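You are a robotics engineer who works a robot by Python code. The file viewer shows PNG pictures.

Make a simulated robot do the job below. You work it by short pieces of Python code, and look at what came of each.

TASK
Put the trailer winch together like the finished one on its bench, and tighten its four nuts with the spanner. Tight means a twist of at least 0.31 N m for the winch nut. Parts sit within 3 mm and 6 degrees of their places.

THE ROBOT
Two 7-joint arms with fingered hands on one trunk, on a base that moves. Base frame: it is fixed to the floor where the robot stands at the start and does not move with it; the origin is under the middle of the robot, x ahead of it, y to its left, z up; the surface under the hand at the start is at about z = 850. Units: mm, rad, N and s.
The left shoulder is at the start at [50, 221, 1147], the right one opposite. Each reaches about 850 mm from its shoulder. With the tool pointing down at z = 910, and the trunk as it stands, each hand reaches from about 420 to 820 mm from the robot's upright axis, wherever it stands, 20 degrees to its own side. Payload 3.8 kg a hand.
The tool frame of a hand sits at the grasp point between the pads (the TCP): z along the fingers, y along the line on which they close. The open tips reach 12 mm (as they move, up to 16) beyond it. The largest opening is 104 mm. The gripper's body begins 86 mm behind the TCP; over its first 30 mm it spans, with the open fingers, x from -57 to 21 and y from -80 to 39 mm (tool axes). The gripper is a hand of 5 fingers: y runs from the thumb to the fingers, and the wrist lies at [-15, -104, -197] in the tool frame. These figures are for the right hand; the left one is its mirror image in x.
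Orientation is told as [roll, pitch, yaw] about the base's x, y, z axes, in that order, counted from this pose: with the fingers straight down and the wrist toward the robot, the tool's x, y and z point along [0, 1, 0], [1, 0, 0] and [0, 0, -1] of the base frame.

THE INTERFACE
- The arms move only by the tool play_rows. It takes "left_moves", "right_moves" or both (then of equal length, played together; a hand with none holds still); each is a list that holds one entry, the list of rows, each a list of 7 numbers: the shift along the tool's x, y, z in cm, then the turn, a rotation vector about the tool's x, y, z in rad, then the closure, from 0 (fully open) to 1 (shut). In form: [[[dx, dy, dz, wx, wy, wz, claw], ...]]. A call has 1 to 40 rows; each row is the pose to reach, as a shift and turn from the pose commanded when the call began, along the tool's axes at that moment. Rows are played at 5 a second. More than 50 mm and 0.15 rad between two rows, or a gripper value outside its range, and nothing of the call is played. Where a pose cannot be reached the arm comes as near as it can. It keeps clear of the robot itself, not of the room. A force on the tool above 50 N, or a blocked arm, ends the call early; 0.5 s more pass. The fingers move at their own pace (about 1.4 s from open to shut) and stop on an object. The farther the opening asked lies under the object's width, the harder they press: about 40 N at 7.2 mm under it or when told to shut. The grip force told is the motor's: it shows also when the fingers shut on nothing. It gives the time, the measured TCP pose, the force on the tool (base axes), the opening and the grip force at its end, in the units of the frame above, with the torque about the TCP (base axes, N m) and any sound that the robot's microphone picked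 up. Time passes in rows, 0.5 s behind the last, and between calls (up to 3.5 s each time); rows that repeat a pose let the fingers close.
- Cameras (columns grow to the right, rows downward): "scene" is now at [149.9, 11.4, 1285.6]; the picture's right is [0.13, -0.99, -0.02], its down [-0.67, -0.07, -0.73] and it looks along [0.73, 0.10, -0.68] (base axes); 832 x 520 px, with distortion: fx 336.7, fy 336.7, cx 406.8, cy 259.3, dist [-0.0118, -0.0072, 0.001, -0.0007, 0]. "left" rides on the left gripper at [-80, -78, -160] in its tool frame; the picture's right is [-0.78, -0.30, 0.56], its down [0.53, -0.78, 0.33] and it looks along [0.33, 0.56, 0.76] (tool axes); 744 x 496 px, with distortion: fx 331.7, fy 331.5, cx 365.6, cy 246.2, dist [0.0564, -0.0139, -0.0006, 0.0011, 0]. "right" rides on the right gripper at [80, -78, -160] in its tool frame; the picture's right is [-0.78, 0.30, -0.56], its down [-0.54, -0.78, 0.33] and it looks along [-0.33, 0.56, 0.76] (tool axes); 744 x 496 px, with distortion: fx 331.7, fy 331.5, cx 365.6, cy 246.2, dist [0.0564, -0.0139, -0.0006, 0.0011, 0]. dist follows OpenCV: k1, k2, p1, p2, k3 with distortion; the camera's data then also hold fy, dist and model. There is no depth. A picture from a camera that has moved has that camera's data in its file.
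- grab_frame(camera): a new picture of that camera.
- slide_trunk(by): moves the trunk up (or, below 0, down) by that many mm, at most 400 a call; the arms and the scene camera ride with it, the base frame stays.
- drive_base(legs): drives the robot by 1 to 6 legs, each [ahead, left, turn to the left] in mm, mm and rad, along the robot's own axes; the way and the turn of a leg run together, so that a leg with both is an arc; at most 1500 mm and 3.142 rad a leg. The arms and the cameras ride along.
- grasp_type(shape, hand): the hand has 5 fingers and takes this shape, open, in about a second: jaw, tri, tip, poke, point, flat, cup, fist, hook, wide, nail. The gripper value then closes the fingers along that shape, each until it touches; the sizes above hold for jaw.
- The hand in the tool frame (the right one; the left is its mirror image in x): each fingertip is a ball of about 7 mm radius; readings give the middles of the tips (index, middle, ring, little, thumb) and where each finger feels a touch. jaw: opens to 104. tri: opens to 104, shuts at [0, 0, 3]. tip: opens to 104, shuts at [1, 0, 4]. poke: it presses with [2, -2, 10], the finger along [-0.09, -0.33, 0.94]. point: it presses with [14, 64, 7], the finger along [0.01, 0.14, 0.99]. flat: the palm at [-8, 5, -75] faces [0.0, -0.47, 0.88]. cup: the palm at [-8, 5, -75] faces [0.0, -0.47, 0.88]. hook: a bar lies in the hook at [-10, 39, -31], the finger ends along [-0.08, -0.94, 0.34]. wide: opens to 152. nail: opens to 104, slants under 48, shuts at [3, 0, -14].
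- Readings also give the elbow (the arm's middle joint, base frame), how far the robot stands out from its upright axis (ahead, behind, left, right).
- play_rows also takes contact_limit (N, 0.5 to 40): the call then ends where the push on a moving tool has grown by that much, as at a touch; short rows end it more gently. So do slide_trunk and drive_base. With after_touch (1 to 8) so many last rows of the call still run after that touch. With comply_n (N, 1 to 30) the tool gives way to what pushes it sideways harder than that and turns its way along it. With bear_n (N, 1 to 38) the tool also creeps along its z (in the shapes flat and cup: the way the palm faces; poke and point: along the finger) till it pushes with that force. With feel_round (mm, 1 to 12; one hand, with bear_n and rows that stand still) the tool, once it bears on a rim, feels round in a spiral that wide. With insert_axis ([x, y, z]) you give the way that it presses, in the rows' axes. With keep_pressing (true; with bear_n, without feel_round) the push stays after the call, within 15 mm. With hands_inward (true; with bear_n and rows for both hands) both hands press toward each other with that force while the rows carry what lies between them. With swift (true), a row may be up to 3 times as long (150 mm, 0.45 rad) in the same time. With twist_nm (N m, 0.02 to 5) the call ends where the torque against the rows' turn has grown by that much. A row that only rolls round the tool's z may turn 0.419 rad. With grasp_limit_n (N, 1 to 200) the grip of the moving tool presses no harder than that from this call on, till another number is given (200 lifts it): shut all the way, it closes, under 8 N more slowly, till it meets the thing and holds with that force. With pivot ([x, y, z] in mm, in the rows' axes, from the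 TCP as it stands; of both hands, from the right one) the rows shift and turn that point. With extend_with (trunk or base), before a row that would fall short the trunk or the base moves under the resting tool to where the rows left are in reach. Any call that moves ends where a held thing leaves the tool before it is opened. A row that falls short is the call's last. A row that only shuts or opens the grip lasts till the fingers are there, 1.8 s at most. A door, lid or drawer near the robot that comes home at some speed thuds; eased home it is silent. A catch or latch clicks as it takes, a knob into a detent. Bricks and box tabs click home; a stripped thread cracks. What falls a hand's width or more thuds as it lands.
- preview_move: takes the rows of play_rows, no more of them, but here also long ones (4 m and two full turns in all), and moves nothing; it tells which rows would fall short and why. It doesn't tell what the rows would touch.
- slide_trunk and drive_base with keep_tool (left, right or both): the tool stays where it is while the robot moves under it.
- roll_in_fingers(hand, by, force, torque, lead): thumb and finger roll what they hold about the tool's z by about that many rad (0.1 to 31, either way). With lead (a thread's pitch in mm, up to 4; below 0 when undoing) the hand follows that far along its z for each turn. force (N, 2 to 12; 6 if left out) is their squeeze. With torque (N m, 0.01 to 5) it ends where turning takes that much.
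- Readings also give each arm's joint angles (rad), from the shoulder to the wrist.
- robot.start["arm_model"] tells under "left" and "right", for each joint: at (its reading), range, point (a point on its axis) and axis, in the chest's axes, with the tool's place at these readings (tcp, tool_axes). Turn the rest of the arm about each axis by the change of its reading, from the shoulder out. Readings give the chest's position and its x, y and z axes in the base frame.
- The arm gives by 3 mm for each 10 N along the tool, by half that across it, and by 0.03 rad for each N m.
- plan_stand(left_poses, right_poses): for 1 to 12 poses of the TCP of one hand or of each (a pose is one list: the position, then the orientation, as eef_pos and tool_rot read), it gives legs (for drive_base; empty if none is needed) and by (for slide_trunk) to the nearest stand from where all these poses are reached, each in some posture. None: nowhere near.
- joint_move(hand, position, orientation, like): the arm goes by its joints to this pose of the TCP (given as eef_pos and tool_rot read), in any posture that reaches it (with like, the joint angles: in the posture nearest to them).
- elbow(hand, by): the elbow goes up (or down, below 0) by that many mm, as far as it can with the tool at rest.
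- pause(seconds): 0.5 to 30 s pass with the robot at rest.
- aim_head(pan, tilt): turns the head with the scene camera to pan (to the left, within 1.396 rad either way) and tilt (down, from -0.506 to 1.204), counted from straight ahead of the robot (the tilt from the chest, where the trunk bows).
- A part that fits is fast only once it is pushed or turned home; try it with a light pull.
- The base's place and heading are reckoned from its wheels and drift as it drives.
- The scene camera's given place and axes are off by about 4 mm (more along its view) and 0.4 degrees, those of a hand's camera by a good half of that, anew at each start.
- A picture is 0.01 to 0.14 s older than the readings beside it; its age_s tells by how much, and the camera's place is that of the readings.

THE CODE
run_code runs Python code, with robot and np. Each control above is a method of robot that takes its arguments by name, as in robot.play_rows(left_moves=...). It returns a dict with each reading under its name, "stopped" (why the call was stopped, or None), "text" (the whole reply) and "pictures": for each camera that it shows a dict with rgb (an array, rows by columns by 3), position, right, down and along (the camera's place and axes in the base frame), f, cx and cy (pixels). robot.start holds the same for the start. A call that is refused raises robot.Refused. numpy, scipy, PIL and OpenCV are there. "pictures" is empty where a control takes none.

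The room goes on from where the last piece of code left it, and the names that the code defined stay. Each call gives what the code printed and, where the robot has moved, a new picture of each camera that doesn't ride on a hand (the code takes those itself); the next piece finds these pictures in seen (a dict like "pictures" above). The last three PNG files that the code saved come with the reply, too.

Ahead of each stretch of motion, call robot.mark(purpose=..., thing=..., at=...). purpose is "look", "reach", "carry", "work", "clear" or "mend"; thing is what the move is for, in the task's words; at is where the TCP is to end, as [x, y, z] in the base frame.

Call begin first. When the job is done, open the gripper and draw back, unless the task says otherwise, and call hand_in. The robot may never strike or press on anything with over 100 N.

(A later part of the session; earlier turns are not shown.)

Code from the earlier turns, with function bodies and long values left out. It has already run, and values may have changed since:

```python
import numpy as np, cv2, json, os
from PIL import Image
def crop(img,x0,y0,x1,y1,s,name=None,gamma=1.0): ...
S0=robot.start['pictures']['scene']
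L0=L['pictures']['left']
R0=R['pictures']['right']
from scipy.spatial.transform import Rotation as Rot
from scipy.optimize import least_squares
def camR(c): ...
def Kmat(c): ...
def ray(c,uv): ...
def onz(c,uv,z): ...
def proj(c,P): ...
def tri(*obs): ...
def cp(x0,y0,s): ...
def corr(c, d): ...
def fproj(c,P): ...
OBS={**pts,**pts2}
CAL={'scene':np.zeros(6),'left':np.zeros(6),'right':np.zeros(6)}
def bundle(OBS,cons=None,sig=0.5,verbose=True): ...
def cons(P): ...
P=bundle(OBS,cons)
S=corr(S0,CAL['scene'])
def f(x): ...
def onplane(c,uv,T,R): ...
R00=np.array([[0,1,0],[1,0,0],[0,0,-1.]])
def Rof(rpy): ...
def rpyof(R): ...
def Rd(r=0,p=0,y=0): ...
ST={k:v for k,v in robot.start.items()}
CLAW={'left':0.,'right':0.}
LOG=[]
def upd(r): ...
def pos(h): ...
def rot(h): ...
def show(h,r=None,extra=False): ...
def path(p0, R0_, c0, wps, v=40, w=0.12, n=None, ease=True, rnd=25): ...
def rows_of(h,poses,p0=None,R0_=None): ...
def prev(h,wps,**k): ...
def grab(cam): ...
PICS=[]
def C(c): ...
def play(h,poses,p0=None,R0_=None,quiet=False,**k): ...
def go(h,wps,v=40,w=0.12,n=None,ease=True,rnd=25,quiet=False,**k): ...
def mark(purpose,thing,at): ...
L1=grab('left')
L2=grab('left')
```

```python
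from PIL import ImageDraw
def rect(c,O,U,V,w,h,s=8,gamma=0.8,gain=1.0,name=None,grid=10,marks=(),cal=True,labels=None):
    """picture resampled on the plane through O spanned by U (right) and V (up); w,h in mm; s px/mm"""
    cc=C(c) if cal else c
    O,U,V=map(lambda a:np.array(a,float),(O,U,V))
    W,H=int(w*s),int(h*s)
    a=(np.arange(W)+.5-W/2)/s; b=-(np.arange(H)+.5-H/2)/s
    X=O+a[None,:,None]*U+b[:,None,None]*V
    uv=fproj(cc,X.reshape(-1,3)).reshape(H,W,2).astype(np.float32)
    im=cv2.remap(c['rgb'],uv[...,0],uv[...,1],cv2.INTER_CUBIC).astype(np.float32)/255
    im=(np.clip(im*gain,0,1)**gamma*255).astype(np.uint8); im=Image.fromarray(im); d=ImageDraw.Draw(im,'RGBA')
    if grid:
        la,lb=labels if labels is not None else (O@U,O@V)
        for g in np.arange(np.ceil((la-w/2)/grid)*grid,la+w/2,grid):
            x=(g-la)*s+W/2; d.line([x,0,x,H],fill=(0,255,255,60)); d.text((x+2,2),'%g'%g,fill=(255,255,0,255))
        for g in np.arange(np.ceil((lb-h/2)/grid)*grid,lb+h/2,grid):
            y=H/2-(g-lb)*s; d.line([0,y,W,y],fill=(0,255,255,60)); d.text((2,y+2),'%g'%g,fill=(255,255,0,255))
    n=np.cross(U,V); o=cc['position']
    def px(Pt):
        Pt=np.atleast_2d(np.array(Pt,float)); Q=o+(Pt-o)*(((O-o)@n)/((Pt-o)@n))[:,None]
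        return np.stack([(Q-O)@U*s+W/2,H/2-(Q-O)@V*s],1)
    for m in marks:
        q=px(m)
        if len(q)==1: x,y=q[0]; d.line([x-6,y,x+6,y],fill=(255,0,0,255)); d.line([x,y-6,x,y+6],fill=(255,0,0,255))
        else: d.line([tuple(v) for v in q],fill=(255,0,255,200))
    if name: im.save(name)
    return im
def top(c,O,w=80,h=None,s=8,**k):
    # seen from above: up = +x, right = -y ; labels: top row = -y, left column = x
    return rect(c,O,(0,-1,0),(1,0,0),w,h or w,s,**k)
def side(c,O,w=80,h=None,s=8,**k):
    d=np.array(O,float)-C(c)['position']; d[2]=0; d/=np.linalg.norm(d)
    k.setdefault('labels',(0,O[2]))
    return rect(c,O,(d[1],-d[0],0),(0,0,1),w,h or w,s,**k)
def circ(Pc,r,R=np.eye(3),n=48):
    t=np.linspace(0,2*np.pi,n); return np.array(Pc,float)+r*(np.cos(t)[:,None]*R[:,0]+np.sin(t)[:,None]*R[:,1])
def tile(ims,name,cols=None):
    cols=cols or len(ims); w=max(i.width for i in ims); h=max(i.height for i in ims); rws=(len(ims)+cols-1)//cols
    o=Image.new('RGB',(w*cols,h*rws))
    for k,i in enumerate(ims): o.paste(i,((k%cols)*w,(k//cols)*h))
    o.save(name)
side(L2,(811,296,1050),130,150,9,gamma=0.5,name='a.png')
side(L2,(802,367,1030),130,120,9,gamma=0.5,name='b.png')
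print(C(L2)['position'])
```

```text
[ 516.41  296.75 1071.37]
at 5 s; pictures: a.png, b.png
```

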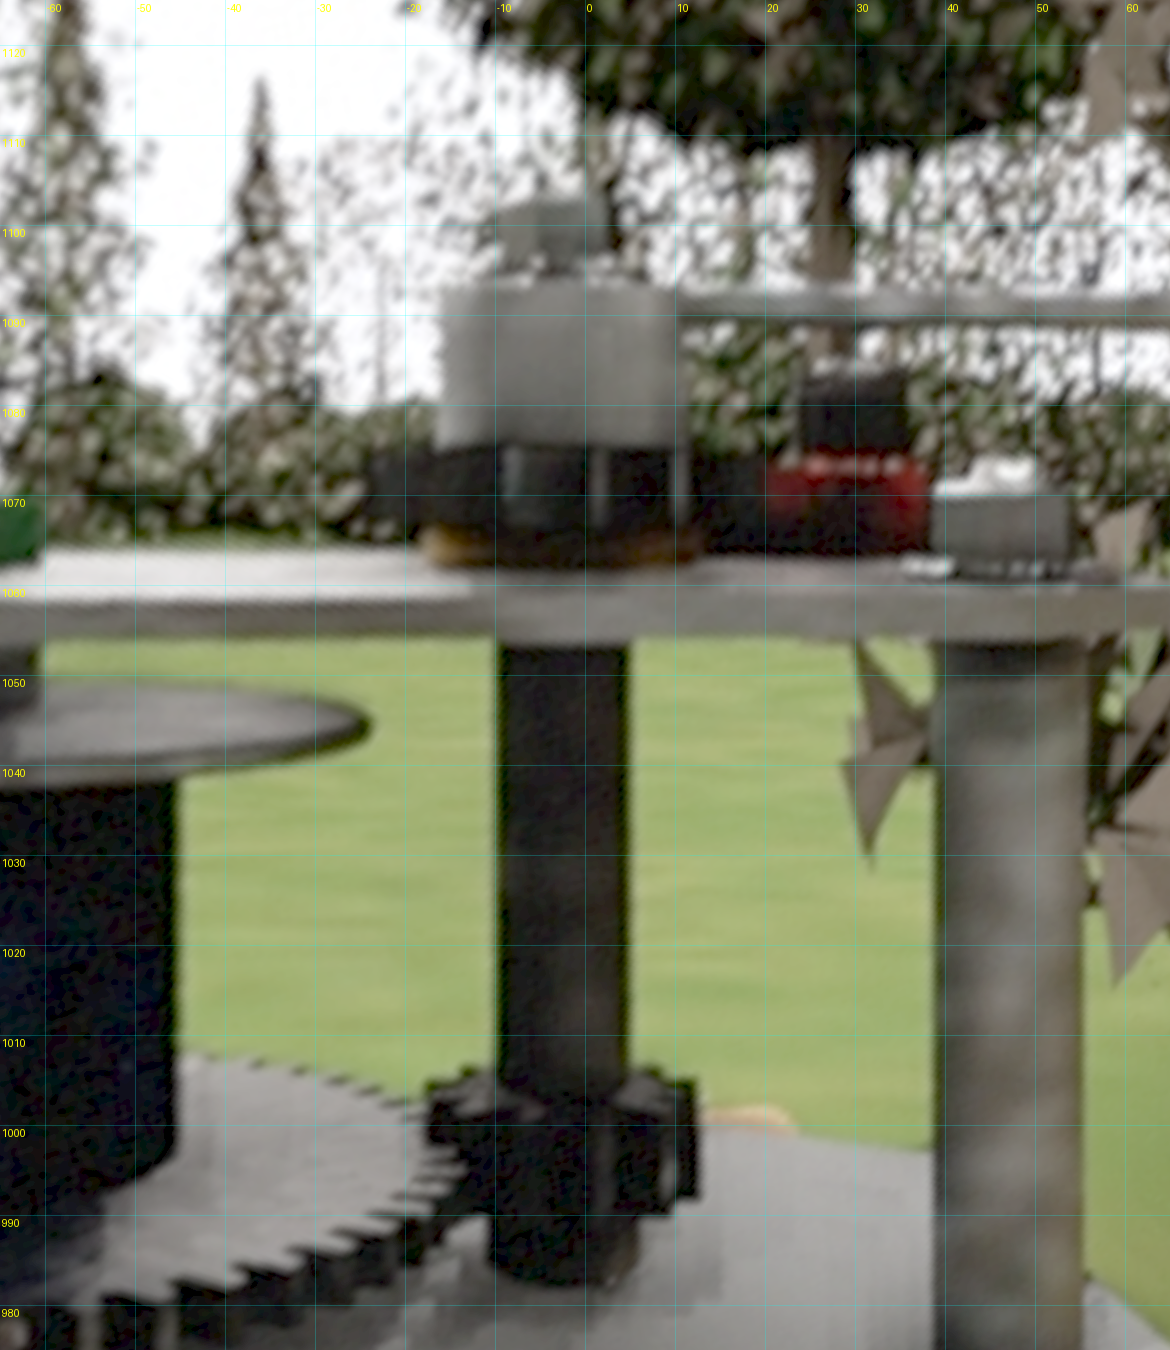

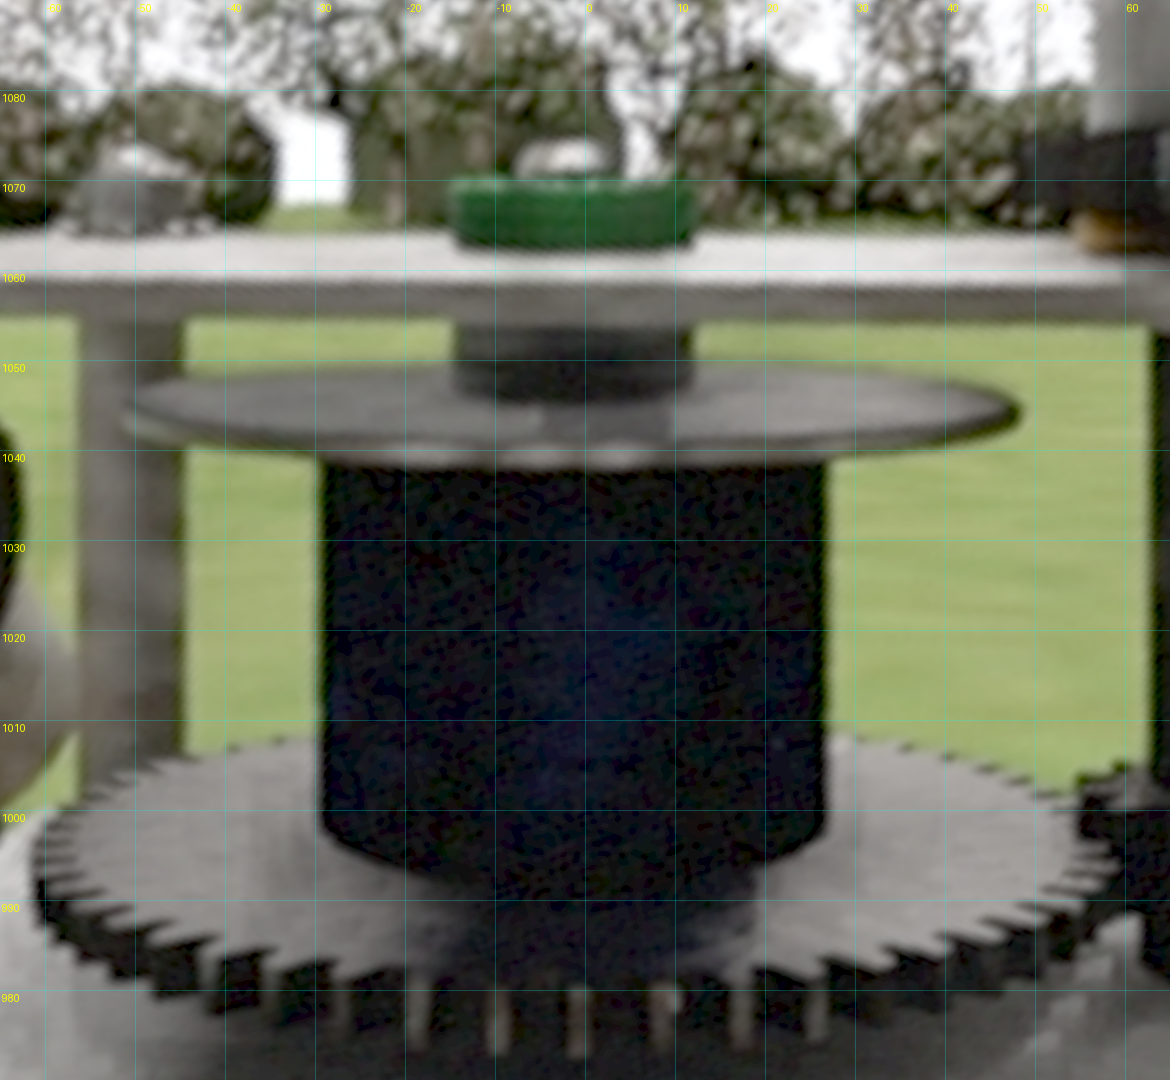

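```python
AM=robot.start['arm_model']
def fk(h,q,chest=None):
    m=AM[h]; cp_,ca=chest or (np.array(ST['chest position']),np.array(ST['chest axes']).T)
    R=np.eye(3);t=np.zeros(3);J=[];AX=[]
    for i in range(7):
        p=np.array(m['point'][i]);a=np.array(m['axis'][i]);a=a/np.linalg.norm(a)
        J.append(R@p+t);AX.append(R@a)
        Ri=Rot.from_rotvec(a*(q[i]-m['at'][i])).as_matrix()
        t=t+R@(p-Ri@p);R=R@Ri
    return cp_+ca@(R@np.array(m['tcp'])+t),ca@R@np.array(m['tool_axes']).T,[cp_+ca@j for j in J]
for r in LOG:
    p,R,J=fk('left',r['left_joint angles']); print(p,r['left_eef_pos'],np.degrees(rpyof(R)),J[3],r['left_elbow'])
def ik(h,p,R,q0=None,chest=None,tries=1):
    rg=np.array(AM[h]['range']); out=[]; rs=np.random.RandomState(0)
    for k in range(tries):
        qs=np.array(q0 if q0 is not None else ST[h+'_joint angles']) if k==0 else rs.uniform(rg[:,0],rg[:,1])
        qs=np.clip(qs,rg[:,0]+.01,rg[:,1]-.01)
        def f(q):
            a,b,_=fk(h,q,chest); m=np.maximum(0,np.abs(q-rg.mean(1))-((rg[:,1]-rg[:,0])/2-.3))
            return np.r_[(a-p),300*Rot.from_matrix(b@R.T).as_rotvec(),.3*(q-qs),3*m]
        s=least_squares(f,qs,bounds=(rg[:,0],rg[:,1]),max_nfev=60)
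        out.append((np.linalg.norm(s.fun[:6]),s.x))
    return out if tries>1 else out[0]
tile([top(L0,(609,226,858),70,s=8,gamma=.6),top(L1,(811,296,1075),70,s=8,gamma=.5),top(L0,(811,296,1075),70,s=8,gamma=.5)],'a.png')
for h,n,p in [('left','gear',(646,336,866)),('left','flange',(569,508,862)),('left','ratchet',(609,226,858)),('left','green',(403,310,858)),('left','yellow',(320,215,860)),('left','plate',(370,500,865)),('left','axle',(577,97,990)),('left','axle',(577,97,905)),('left','pin',(585,27,1025)),
  ('right','drum',(449,9,880)),('right','pinion',(846,-298,935)),('right','crank',(744,-113,865)),('right','grip',(718,-65,905)),('right','pawl',(379,-181,858)),('right','nut4',(392,-94,858)),('right','nut3',(430,-469,858)),('right','BL',(617,168,1050)),('right','pin',(585,27,1110))]:
    t=prev(h,[(p,Rd(0,0,0))]); print(h,n,t.split('\n'+h+' fingertips')[0])
```

```text
[ 728.41  395.68 1206.94] [729.2, 394.9, 1206.8] [  0.34 -35.04  -0.1 ] [ 269.97  411.   1106.14] [269.5, 409.0, 1106.3]
[ 688.99  374.72 1094.77] [689.5, 376.0, 1095.5] [ -0.99 -71.95   0.83] [163.13 389.66 935.04] [164.6, 390.4, 934.6]
left gear every row is in reach
left flange every row is in reach
left ratchet every row is in reach
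left green every row is in reach
left yellow left hand would fall short: row 1 (row 1: joint 4 at its end (1 is at the shoulder); short by 183.0 mm and 0.489 rad; the last pose is in reach with the trunk moved by 100.0 mm; with extend_with the robot looks for a place from which the rows are in reach)
left plate every row is in reach
left axle every row is in reach
left axle every row is in reach
left pin every row is in reach
right drum every row is in reach
right pinion right hand would fall short: row 1 (row 1: joint 7 at its end (1 is at the shoulder); short by 120.0 mm and 0.0 rad; no clear posture reaches the last pose from here; it does with the base 100.0 mm ahead and 0.0 to the left and the trunk moved by -150.0; with extend_with the robot looks for a place from which the rows are in reach)
right crank every row is in reach
right grip every row is in reach
right pawl right hand would fall short: row 1 (row 1: joint 4 at its end (1 is at the shoulder); short by 36.0 mm and 0.0 rad; the last pose is in reach with the trunk moved by 50.0 mm; with extend_with the robot looks for a place from which the rows are in reach)
right nut4 every row is in reach
right nut3 every row is in reach
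right BL every row is in reach
right pin every row is in reach
at 5 s; pictures: scene, a.png
```

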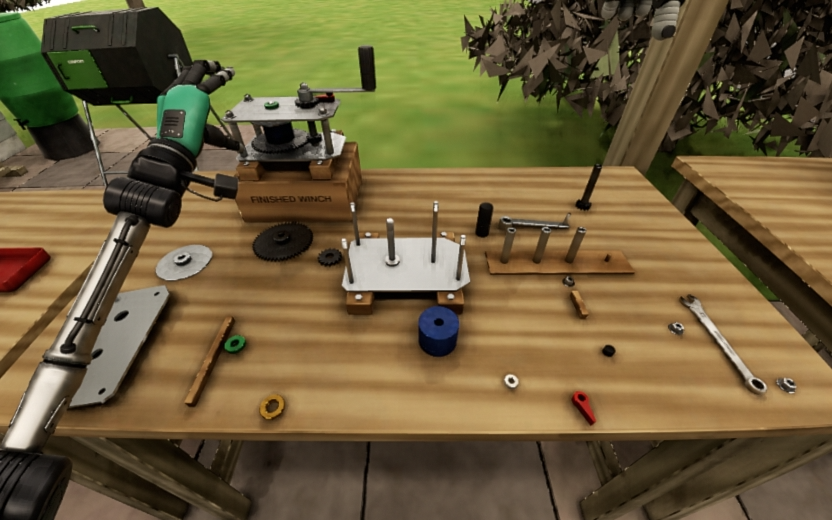

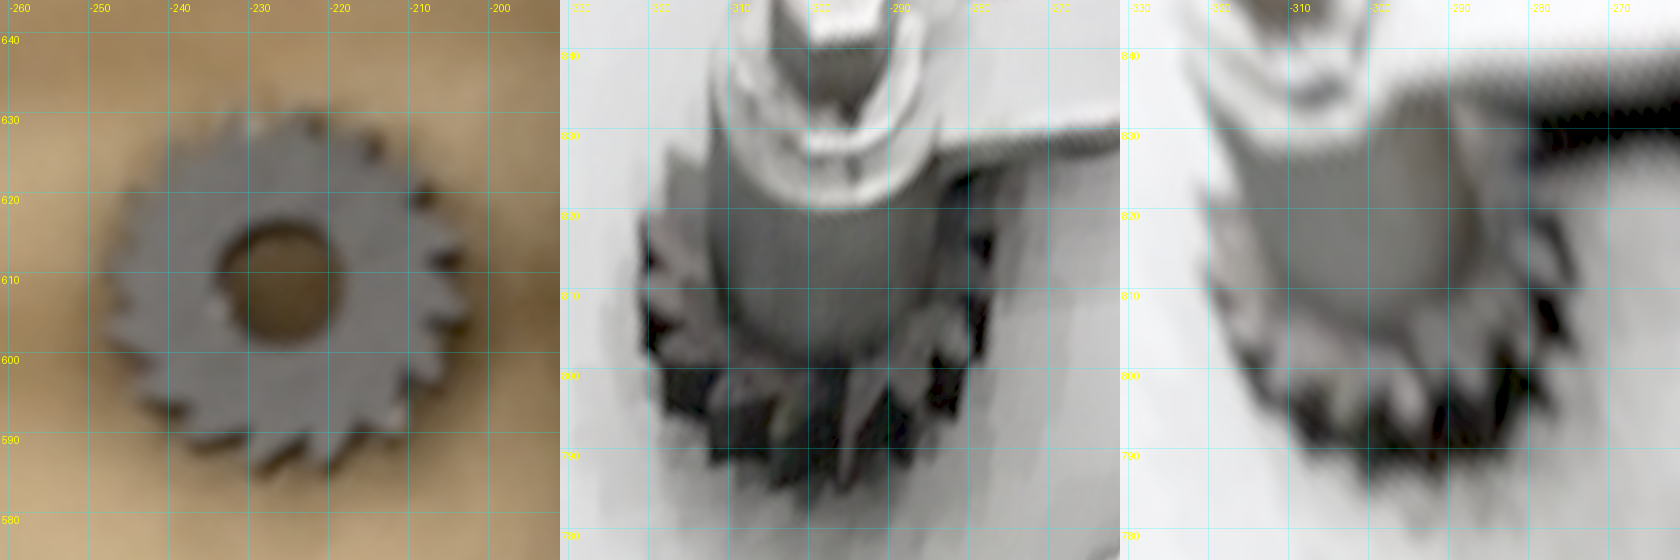

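```python
for u,z in [((243,221),850),((352,219),850),((229,183),955),((347,181),955)]: print(onz(S,u,z))
mark('reach','drum gear',(640,336,950))
r=upd(robot.grasp_type(shape='tri',hand='left')); CLAW['left']=0; show('left',r,True)
r=go('left',[((655,355,1060),Rd(0,-40,2),0.3),((632,336,985),Rd(0,-8,5),0.5),((636,336,950),Rd(0,0,5),0.5)])
show('left',r,True);print(ST['left_elbow'],ST['chest position'])
L3=grab('left'); crop(L3['rgb'],0,0,744,496,2,'a.png',0.8)
```

```text
[706.7  456.04 850.  ]
[739.78 215.86 850.  ]
[690.77 438.98 955.  ]
[721.03 207.54 955.  ]
left t 5.8 pos [688.8, 373.1, 1093.8] rot [ -1.1 -72.    1.1] F [0.1, 0.3, -0.8] T [0.0, 0.01, 0.02] w 101.7 g 0.0 stopped None
   tips [[-8.0, 58.1, 3.3], [9.0, 58.8, 4.2], [25.2, -6.4, -53.3], [36.1, -9.5, -55.6], [0.9, -58.7, 1.7]] q [0.506, 0.613, 0.009, 1.674, 0.215, -0.134, 0.405]
left t 8.9 pos [638.8, 337.8, 951.7] rot [ 0.  -0.2  4.8] F [0.3, -1.0, 0.4] T [0.0, 0.01, 0.01] w 52.2 g 0.1 stopped None
   | left joints allow a turn about the tool's z of: [1.396, -1.396]
left t 8.9 pos [638.8, 337.8, 951.7] rot [ 0.  -0.2  4.8] F [0.3, -1.0, 0.4] T [0.0, 0.01, 0.01] w 52.2 g 0.1 stopped None
   | left joints allow a turn about the tool's z of: [1.396, -1.396]
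   tips [[-8.3, 33.1, 3.6], [8.8, 32.5, 3.9], [24.7, -7.3, -55.3], [36.4, -8.2, -62.1], [-0.2, -33.4, 2.5]] q [0.972, 0.714, -0.407, 1.491, 0.684, -1.435, 0.325]
[237.9, 407.0, 1014.6] [10.7, 0.2, 1152.4]
at 9 s; pictures: scene, a.png
```

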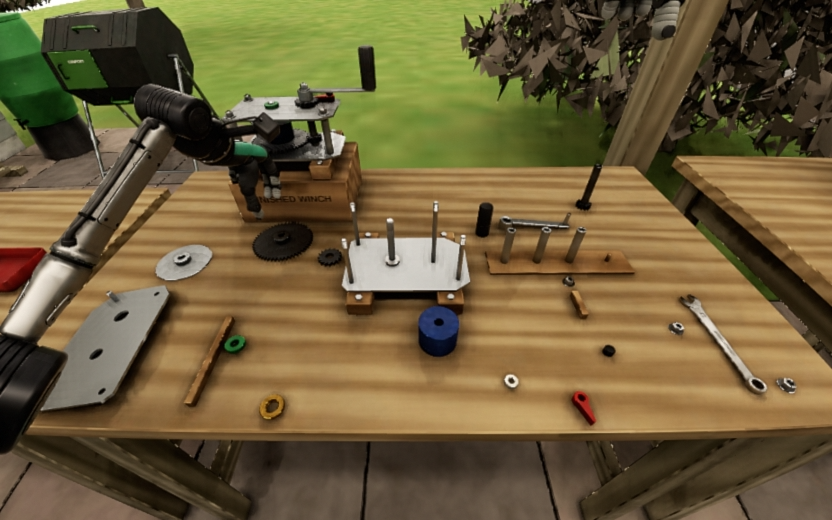

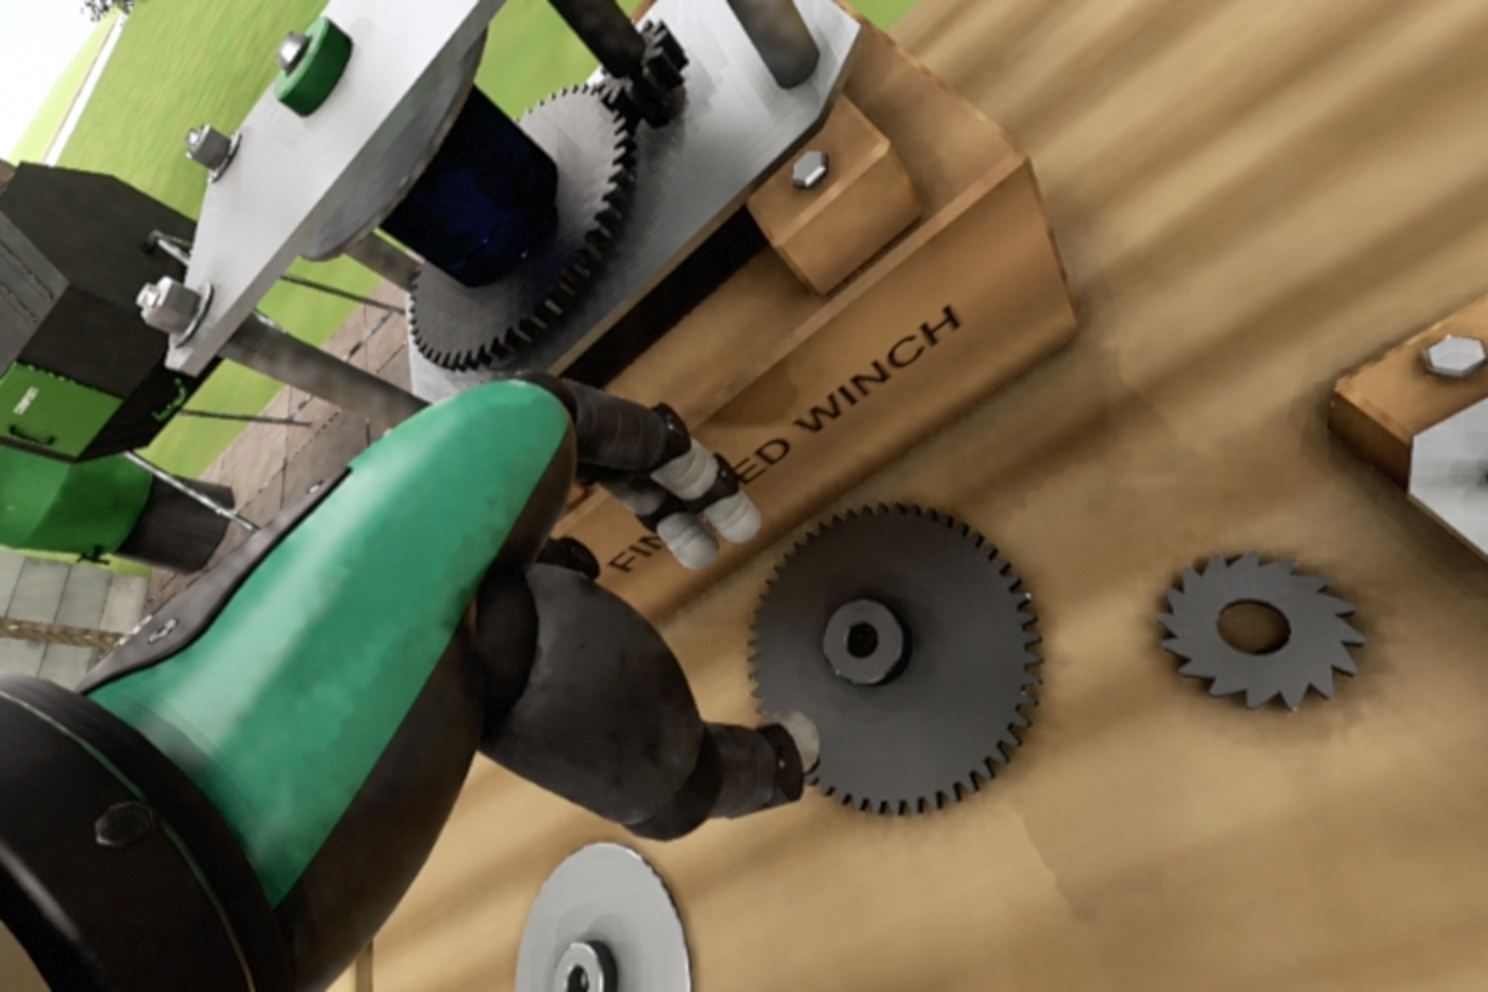

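```python
def mount_of(c,p,R): return R.T@(c['position']-p), camR(c)@R
for c in (L1,L2,L3): print(*mount_of(c,c['left_p'],c['left_R']))
print(*mount_of(L0,np.array(robot.start['left_eef_pos']),Rof(robot.start['left_tool_rot'])))
print(*mount_of(R0,np.array(robot.start['right_eef_pos']),Rof(robot.start['right_tool_rot'])))
print(robot.start['pictures']['left']['position'],L0['position'])
tile([top(L3,(646,336,871),50,s=10,gamma=.6),top(L0,(646,336,871),50,s=10,gamma=.6),top(S0,(646,336,871),50,s=10,gamma=.6),
      top(L3,(609,226,859),50,s=10,gamma=.6),top(L3,(649,157,884.3),50,s=10),top(L3,(737.7,263.8,985),50,s=10)],'a.png',3)
```

```text
[ -79.91  -77.71 -159.7 ] [[-0.78 -0.3   0.56]
 [ 0.53 -0.78  0.33]
 [ 0.33  0.56  0.76]]
[ -81.28  -78.68 -159.36] [[-0.78 -0.29  0.56]
 [ 0.53 -0.78  0.33]
 [ 0.33  0.56  0.76]]
[ -79.81  -79.75 -160.12] [[-0.78 -0.29  0.56]
 [ 0.53 -0.78  0.33]
 [ 0.34  0.56  0.76]]
[ -81.04  -78.64 -161.96] [[-0.78 -0.29  0.56]
 [ 0.53 -0.78  0.33]
 [ 0.34  0.56  0.76]]
[  81.84  -78.06 -160.1 ] [[-0.78  0.3  -0.56]
 [-0.53 -0.78  0.33]
 [-0.33  0.56  0.76]]
[ 461.2  163.9 1333.3] [ 461.2  163.9 1333.3]
at 9 s; pictures: a.png
```

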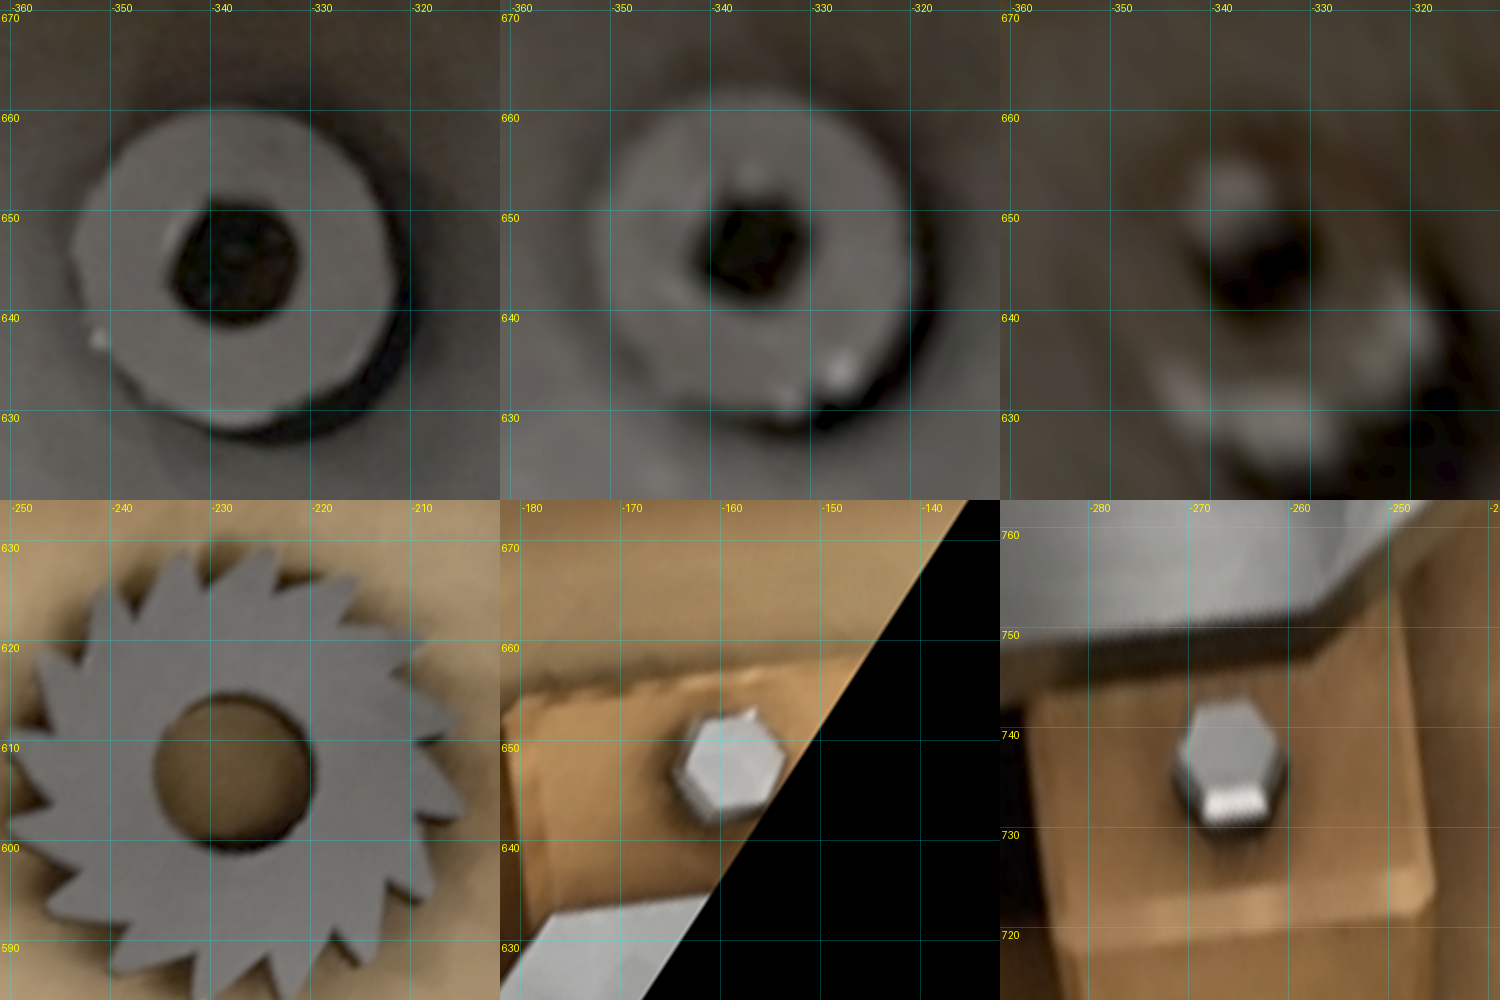

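```python
for r in LOG: print(r['time'],r['right_eef_pos'],r['right_tool_rot'],r['right_joint angles'],r['robot x, y, heading'],r['chest position'],r['chest axes'][0])
np.set_printoptions(precision=4)
for k in range(2):
    c=grab('right'); print(c['position'],c['along'],c['right'])
    c=grab('left'); print(c['position'],c['along'])
    c=grab('scene'); print(c['position'],c['along'])
print(R0['position'],R0['along'],R0['right']); print(L3['position'],L3['along']); print(S0['position'],S0['along'])
np.set_printoptions(precision=2)
for f in sorted(os.listdir('pics')):
    if f.endswith('scene.json'): print(f,open('pics/'+f).read()[:200])
```

```text
2.5 [549.5, -149.7, 1242.0] [-0.001, 0.001, 0.0] [1.915, 0.569, -0.949, 1.499, -1.986, 1.888, -2.396] [-1.9, -1.5, 0.0] [10.6, 0.3, 1152.4] [0.9901, 0.0, -0.1406]
5.0 [549.5, -149.6, 1241.9] [-0.001, 0.001, 0.0] [1.915, 0.569, -0.949, 1.499, -1.986, 1.888, -2.396] [-1.9, -1.5, 0.0] [10.6, 0.2, 1152.4] [0.9901, 0.0, -0.1406]
5.8 [549.6, -149.6, 1241.9] [-0.001, 0.001, 0.0] [1.915, 0.569, -0.949, 1.499, -1.986, 1.888, -2.396] [-1.9, -1.5, 0.0] [10.6, 0.3, 1152.4] [0.9901, 0.0, -0.1407]
8.9 [549.7, -149.6, 1241.9] [-0.001, 0.001, 0.0] [1.915, 0.569, -0.949, 1.499, -1.986, 1.888, -2.396] [-1.9, -1.5, 0.0] [10.7, 0.2, 1152.4] [0.99, 0.0, -0.1408]
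[ 471.7  -67.6 1402. ] [ 0.556  -0.3335 -0.7615] [ 0.2967 -0.7761  0.5565]
[ 565.3  251.6 1111.5] [ 0.5291  0.3822 -0.7576]
[ 149.8   11.4 1286. ] [ 0.7277  0.1046 -0.6779]
[ 471.7  -67.6 1402. ] [ 0.556  -0.3335 -0.7615] [ 0.2967 -0.7761  0.5565]
[ 565.3  251.6 1111.5] [ 0.5291  0.3822 -0.7576]
[ 149.8   11.4 1286. ] [ 0.7277  0.1046 -0.6779]
[ 471.8  -67.5 1402. ] [ 0.5561 -0.3334 -0.7614] [ 0.2966 -0.7762  0.5564]
[ 565.3  251.6 1111.5] [ 0.5291  0.3822 -0.7576]
[ 149.9   11.4 1285.6] [ 0.7274  0.1046 -0.6782]
000_scene.json {"position": [149.9, 11.4, 1285.6], "right": [0.1259, -0.9919, -0.0179], "down": [-0.6746, -0.0723, -0.7347], "along": [0.7274, 0.1046, -0.6782], "f": 336.7, "cx": 406.8, "cy": 259.3, "fy": 336.7, "di
001_scene.json {"position": [149.9, 11.4, 1285.6], "right": [0.1259, -0.9919, -0.0179], "down": [-0.6746, -0.0723, -0.7347], "along": [0.7274, 0.1046, -0.6782], "f": 336.7, "cx": 406.8, "cy": 259.3, "fy": 336.7, "di
008_scene.json {"position": [149.9, 11.4, 1285.6], "right": [0.1259, -0.9919, -0.0179], "down": [-0.6746, -0.0723, -0.7347], "along": [0.7274, 0.1046, -0.6782], "f": 336.7, "cx": 406.8, "cy": 259.3, "fy": 336.7, "di
011_scene.json {"position": [149.6, 11.4, 1286.1], "right": [0.1259, -0.9919, -0.0178], "down": [-0.6742, -0.0724, -0.735], "along": [0.7277, 0.1046, -0.6778], "f": 336.7, "cx": 406.8, "cy": 259.3, "fy": 336.7, "dis
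014_scene.json {"position": [149.7, 11.4, 1286.1], "right": [0.1259, -0.9919, -0.0178], "down": [-0.6742, -0.0724, -0.735], "along": [0.7277, 0.1046, -0.6779], "f": 336.7, "cx": 406.8, "cy": 259.3, "fy": 336.7, "dis
033_scene.json {"position": [149.7, 11.4, 1286.1], "right": [0.1259, -0.9919, -0.0178], "down": [-0.6742, -0.0724, -0.735], "along": [0.7277, 0.1046, -0.6779], "f": 336.7, "cx": 406.8, "cy": 259.3, "fy": 336.7, "dis
037_scene.json {"position": [149.8, 11.4, 1286.0], "right": [0.1259, -0.9919, -0.0179], "down": [-0.6743, -0.0724, -0.7349], "along": [0.7277, 0.1046, -0.6779], "f": 336.7, "cx": 406.8, "cy": 259.3, "fy": 336.7, "di
040_scene.json {"position": [149.8, 11.4, 1286.0], "right": [0.1259, -0.9919, -0.0179], "down": [-0.6743, -0.0724, -0.7349], "along": [0.7277, 0.1046, -0.6779], "f": 336.7, "cx": 406.8, "cy": 259.3, "fy": 336.7, "di
043_scene.json {"position": [149.8, 11.4, 1286.0], "right": [0.1259, -0.9919, -0.0179], "down": [-0.6743, -0.0724, -0.7349], "along": [0.7277, 0.1046, -0.6779], "f": 336.7, "cx": 406.8, "cy": 259.3, "fy": 336.7, "di
at 9 s; pictures: none, as the robot has not moved
```

```python
p=np.array(robot.start['left_eef_pos']);R=Rof([0,0,0])
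chain=[(robot.start,(730,395,1205),Rd(0,-35,0),LOG[0],L1),(LOG[0],(690,375,1095),Rd(0,-72,0),LOG[1],L2),(LOG[2],(636,336,950),Rd(0,0,5),LOG[3],L3)]
ML=np.array([-80,-78,-160.])
for a,tp,tR,b,c in chain:
    p0=np.array(a['left_eef_pos']);R0_=Rof(a['left_tool_rot'])
    p=p+R@R0_.T@(np.array(tp)-p0); R=R@R0_.T@tR
    Rb_=Rof(b['left_tool_rot'])
    print('cmd',p,'read-cmd',np.array(b['left_eef_pos'])-p,'cam-cmd',c['position']-Rb_@ML-p,'fk-cmd',fk('left',b['left_joint angles'])[0]-p,'rot',np.degrees(Rot.from_matrix(Rb_@R.T).as_rotvec()))
    np.set_printoptions(precision=4); print((camR(c)@Rb_)); np.set_printoptions(precision=2)
CMD={'left':(p,R),'right':(np.array(robot.start['right_eef_pos']),Rof([0,0,0]))}
```

```text
cmd [ 729.78  395.16 1205.53] read-cmd [-0.58 -0.26  1.27] cam-cmd [-0.17 -0.17  1.19] fk-cmd [-1.31  0.52  1.25] rot [ 0.18  0.11 -0.01]
[[-0.7761 -0.295   0.5574]
 [ 0.5345 -0.7768  0.333 ]
 [ 0.3347  0.5564  0.7605]]
cmd [ 690.79  374.9  1093.72] read-cmd [-1.29  1.1   1.78] cam-cmd [-0.9  -0.19  0.94] fk-cmd [-1.76 -0.19  0.91] rot [-0.2   0.25 -0.12]
[[-0.776  -0.2947  0.5576]
 [ 0.5345 -0.7767  0.3334]
 [ 0.3349  0.5567  0.7602]]
cmd [638.35 338.24 949.68] read-cmd [ 0.45 -0.44  2.02] cam-cmd [-1.31 -0.4   2.14] fk-cmd [-0.93 -1.17  1.93] rot [-0.16 -0.09 -0.25]
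[[-0.7751 -0.2943  0.5591]
 [ 0.5344 -0.7774  0.3318]
 [ 0.337   0.5559  0.7598]]
at 9 s; pictures: none, as the robot has not moved
```

```python
P['m_axle']=np.array([802,367,1074.]);P['m_nutFL']=np.array([746,426,1074.]);P['m_nutBL']=np.array([842,438,1074.])
def zoomat(c,Pt,r=16,s=8,gamma=.8,cal=True):
    u,v=fproj(C(c) if cal else c,Pt)[0]; x0,y0=int(round(u))-r,int(round(v))-r
    im=Image.fromarray(c['rgb']).crop((x0,y0,x0+2*r,y0+2*r)); a=(np.array(im)/255.)**gamma*255
    im=Image.fromarray(a.astype(np.uint8)).resize((2*r*s,2*r*s),Image.BICUBIC); d=ImageDraw.Draw(im)
    x,y=(u-x0+.5)*s,(v-y0+.5)*s; d.line([x-4,y,x+4,y],fill=(255,0,0));d.line([x,y-4,x,y+4],fill=(255,0,0))
    return im,(x0,y0)
def sheet(items,name,cols=6,r=16,s=8,gamma=.8):
    ims=[];org=[]
    for c,n in items:
        im,o=zoomat(c,P[n] if isinstance(n,str) else n,r,s,gamma); ImageDraw.Draw(im).text((3,3),str(n if isinstance(n,str) else ''),fill=(255,255,0)); ims.append(im);org.append(o)
    tile(ims,name,cols); w=2*r*s
    def get(X,Y):
        k=int(Y//w)*cols+int(X//w); x0,y0=org[k]
        return items[k][1],items[k][0],(x0+(X%w)/s-.5,y0+(Y%w)/s-.5)
    return get
g=sheet([(L1,'m_nutpin'),(L1,'m_nutFR'),(L1,'m_axle'),(L1,'m_nutFL'),(L1,'m_nutBL'),(L2,'m_boltFR'),
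         (L2,'m_nutFR'),(L2,'m_axle'),(L2,'m_nutFL'),(L2,'m_nutBL'),(L3,'m_axle'),(L3,'m_nutFL'),
         (L3,'m_nutBL'),(L3,'m_boltFR'),(L3,'gear'),(L3,'ratchet'),(L3,'boltBL'),(S0,'m_axle'),(S0,'m_nutFL'),(S0,'m_nutBL'),(L0,'m_nutFR'),(L0,'m_nutpin'),(L0,'gear'),(L0,'ratchet')],'a.png',r=20,s=6)
```

```text
at 9 s; pictures: a.png
```

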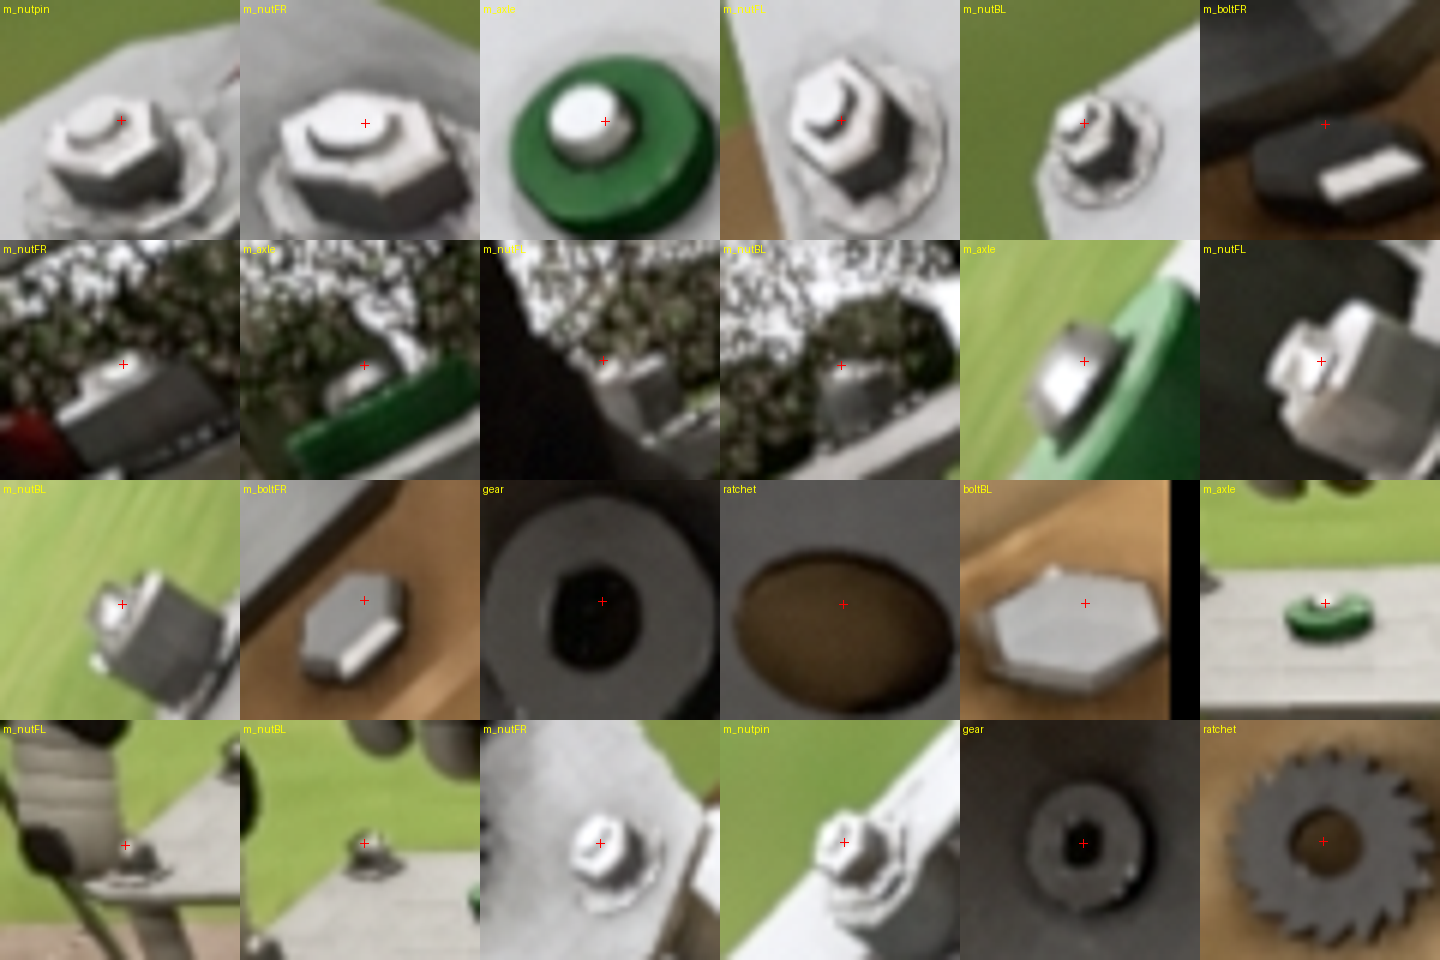

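```python
def addobs(g,cl):
    for X,Y in cl:
        n,c,uv=g(X,Y); OBS[n]=[o for o in OBS.get(n,[]) if o[0] is not c]+[(c,uv)]
addobs(g,[(97,120),(349,120),(585,116),(820,103),(1078,119),(1335,148),(116,366),(352,378),(597,364),(840,371),(1054,369),(1293,355),(106,606),(349,614),(594,617),(843,631),(1074,621),(1324,599),(131,843),(367,833),(598,842),(840,840),(1083,843),(1326,844)])
for c,h in((L0,'left'),(R0,'right')): c[h+'_p']=np.array(robot.start[h+'_eef_pos']); c[h+'_R']=Rof(robot.start[h+'_tool_rot'])
MNT={'left':np.array([-80,-78,-160.]),'right':np.array([80,-78,-160.])}
def prior(c):
    # mean of the camera's own data and of the tool reading
    o=dict(c); h=c['cam']
    if h!='scene' and h+'_p' in c:
        q=c[h+'_p']+c[h+'_R']@MNT[h]
        if np.linalg.norm(q-c['position'])<4: o['position']=(np.array(c['position'])+q)/2
    o['right'],o['down'],o['along']=camR(c); return o
def C(c): return corr(prior(c),CAL[c['cam']]+c.get('d',0))
def bundle(OBS,cons=None,sig=0.5,verbose=1,ps=(.6,.0015)):
    names=list(OBS); cams=['scene','left','right']
    P0=np.array([tri(*[(C(c),uv) for c,uv in OBS[n]])[0] for n in names])
    pics={}
    for i,n in enumerate(names):
        for c,uv in OBS[n]: pics.setdefault(id(c),(c,[],[],prior(c))); pics[id(c)][1].append(i); pics[id(c)][2].append(uv)
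    pl=list(pics.values()); m=len(pl)
    pr={'scene':np.array([3,3,5,.005,.005,.005]),'left':np.array([1.5,1.5,2.5,.003,.003,.003]),'right':np.array([1.5,1.5,2.5,.003,.003,.003])}
    pp=np.array([ps[0]]*3+[ps[1]]*3)
    def f(x):
        d={c:x[6*i:6*i+6]*pr[c] for i,c in enumerate(cams)}; Pn=x[18+6*m:].reshape(-1,3)
        r=[x[:18+6*m]]
        for k,(c,idx,uv,c0) in enumerate(pl):
            r.append(((fproj(corr(c0,d[c['cam']]+x[18+6*k:24+6*k]*pp),Pn[idx])-np.array(uv))/sig).ravel())
        if cons: r.append(np.array(cons(dict(zip(names,Pn)))))
        return np.concatenate(r)
    x0=np.concatenate([CAL[c]/pr[c] for c in cams]+[np.zeros(6*m),P0.ravel()])
    s=least_squares(f,x0,loss='soft_l1',f_scale=2)
    for i,c in enumerate(cams): CAL[c]=s.x[6*i:6*i+6]*pr[c]
    for k,(c,*_) in enumerate(pl): c['d']=s.x[18+6*k:24+6*k]*pp
    Pn=dict(zip(names,s.x[18+6*m:].reshape(-1,3)))
    if verbose:
        for c in cams: print(c,CAL[c][:3],np.degrees(CAL[c][3:]))
        for c,*_ in pl: print('  pic',c['cam'],c.get('id'),c['d'][:3],np.degrees(c['d'][3:]))
        for n in names: print(n,Pn[n],round(max(np.abs(fproj(C(c),Pn[n])[0]-uv).max() for c,uv in OBS[n]),1))
    return Pn
def cons(P):
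    r=[]
    for a in ('pin','FR','FL','BL'):
        r+=list((P[a+'_top']-P[a+'_bot'])[:2]/0.3)
    for g in (['pin_bot','FR_bot','FL_bot','BL_bot'],['FR_top','FL_top','BL_top'],['boltBR','boltBL','boltFR','boltFL'],['sp1','sp2','sp3'],['m_nutFR','m_nutFL','m_nutBL']):
        z=np.array([P[n][2] for n in g]); r+=list((z-z.mean())/0.3)
    return r
P.update(bundle(OBS,cons))
```

```text
scene [ 2.86 -1.33  3.81] [ 0.15 -0.2  -0.31]
left [1.26 1.04 3.84] [ 0.12 -0.12 -0.04]
right [-0.57  0.47 -2.87] [-0.31 -0.06 -0.09]
  pic scene None [ 0.1  -0.05  0.05] [ 0.01 -0.02 -0.03]
  pic right None [-0.09  0.07 -0.14] [-0.06 -0.01 -0.02]
  pic left None [-0.51  0.11 -0.34] [ 0.   -0.06 -0.01]
  pic left 2 [ 0.53 -0.17  0.3 ] [ 0.03  0.02 -0.01]
  pic left 0 [ 0.06  0.47 -0.12] [-0.03  0.01  0.04]
  pic left 1 [ 0.11 -0.23  0.35] [ 0.03 -0.01 -0.03]
axle_top [576.63  97.78 973.76] 0.1
pin_top [ 585.46   27.43 1006.02] 0.5
FR_top [548.48 -16.6  974.07] 0.3
FL_top [520.46 156.49 974.04] 0.1
BL_top [616.14 168.42 974.01] 0.4
pin_bot [585.42  27.5  884.87] 0.2
FR_bot [548.48 -16.56 884.88] 0.2
FL_bot [520.47 156.46 884.88] 0.4
BL_bot [616.16 168.42 884.92] 0.5
boltBR [666.72  13.62 883.85] 0.4
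boltBL [648.3  157.41 883.94] 0.2
boltFR [509.73  -6.4  883.87] 0.1
boltFL [491.54 137.78 883.92] 0.2
drum [449.02   9.3  895.65] 0.1
washer [392.53 -93.74 857.4 ] 0.2
cornerBR1 [654.55  11.93 883.37] 0.8
sp1 [ 631.85 -101.9   930.06] 0.2
sp2 [ 639.6  -161.37  930.07] 0.1
sp3 [ 646.96 -220.72  930.06] 0.1
nut1 [ 595.88 -211.01  859.15] 0.1
grip [717.8  -64.25 919.64] 0.3
crankhub [ 744.31 -112.67  871.84] 0.3
crankpin [ 759.51 -236.75  885.63] 0.2
cap [ 457.63 -238.19  857.32] 0.3
gear [644.92 335.27 870.8 ] 0.3
ratchet [607.17 225.88 859.4 ] 0.2
m_nutpin [ 812.64  297.55 1104.66] 0.2
m_nutFR [ 776.26  253.92 1073.14] 0.8
m_griptop [ 826.83  174.22 1163.18] 0.1
m_boltFR [736.82 263.96 984.33] 0.2
m_boltFL [719.03 407.38 985.03] 0.1
m_axle [ 802.75  368.44 1073.45] 0.4
m_nutFL [ 747.77  426.71 1073.54] 0.4
m_nutBL [ 841.94  437.75 1073.26] 1.4
at 9 s; pictures: none, as the robot has not moved
```

```python
def rel(h,dp,c=None,**k): return go(h,[(pos(h)+np.array(dp,float),None,c)],**k)
def hold(h,c,n=1,**k): return play(h,[(pos(h),rot(h),c)]*n,**k)
G=P['gear']
mark('reach','drum gear',(G[0],G[1],868.5))
r=go('left',[((G[0]+.7,G[1],900),Rd(0,0,5),.5),((G[0]+.7,G[1],879),None,.5)],v=25)
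r=go('left',[((G[0],G[1],868.5),Rd(0,0,5),.5)],n=3,ease=False,contact_limit=4)
L4=grab('left')
r=hold('left',1,2,grasp_limit_n=30); show('left',r,True)
L5=grab('left')
tile([top(L4,G,140,s=5,gamma=.6),top(L5,G,140,s=5,gamma=.6)],'a.png')
```

```text
left t 10.4 pos [644.2, 335.6, 878.4] rot [0.1 0.2 5.3] F [-0.6, -0.3, 0.5] T [0.02, 0.0, 0.01] w 52.3 g 0.1 stopped None
   | left joints allow a turn about the tool's z of: [1.222, -1.745]
left t 11.6 pos [645.1, 335.8, 868.2] rot [0.1 0.2 4.9] F [0.4, 0.8, 0.2] T [0.01, -0.02, 0.0] w 52.3 g 0.1 stopped None
   | left joints allow a turn about the tool's z of: [1.222, -1.745]
left t 13.7 pos [644.6, 335.9, 868.1] rot [ 0.1 -0.2  5. ] F [0.1, 0.8, -0.4] T [0.04, -0.01, 0.07] w 21.6 g 29.9 stopped None
   | left_mean force: [0.15, 0.05, 0.13]
   | left_touch: [[-8.2, 16.4, 3.8], [6.3, 16.4, 4.9], -, -, [-0.4, -14.1, 2.6]]
   | right_mean force: [0.15, 0.05, 0.16]
   | left joints allow a turn about the tool's z of: [1.222, -1.745]
left t 13.7 pos [644.6, 335.9, 868.1] rot [ 0.1 -0.2  5. ] F [0.1, 0.8, -0.4] T [0.04, -0.01, 0.07] w 21.6 g 29.9 stopped None
   | left_mean force: [0.15, 0.05, 0.13]
   | left_touch: [[-8.2, 16.4, 3.8], [6.3, 16.4, 4.9], -, -, [-0.4, -14.1, 2.6]]
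   | right_mean force: [0.15, 0.05, 0.16]
   | left joints allow a turn about the tool's z of: [1.222, -1.745]
   tips [[-8.8, 20.3, 4.5], [7.9, 19.1, 4.4], [24.8, -7.5, -61.0], [36.4, -7.4, -67.2], [-1.0, -19.4, 3.4]] q [0.848, 0.681, -0.431, 1.422, 0.625, -1.255, 0.328]
at 14 s; pictures: scene, a.png
```

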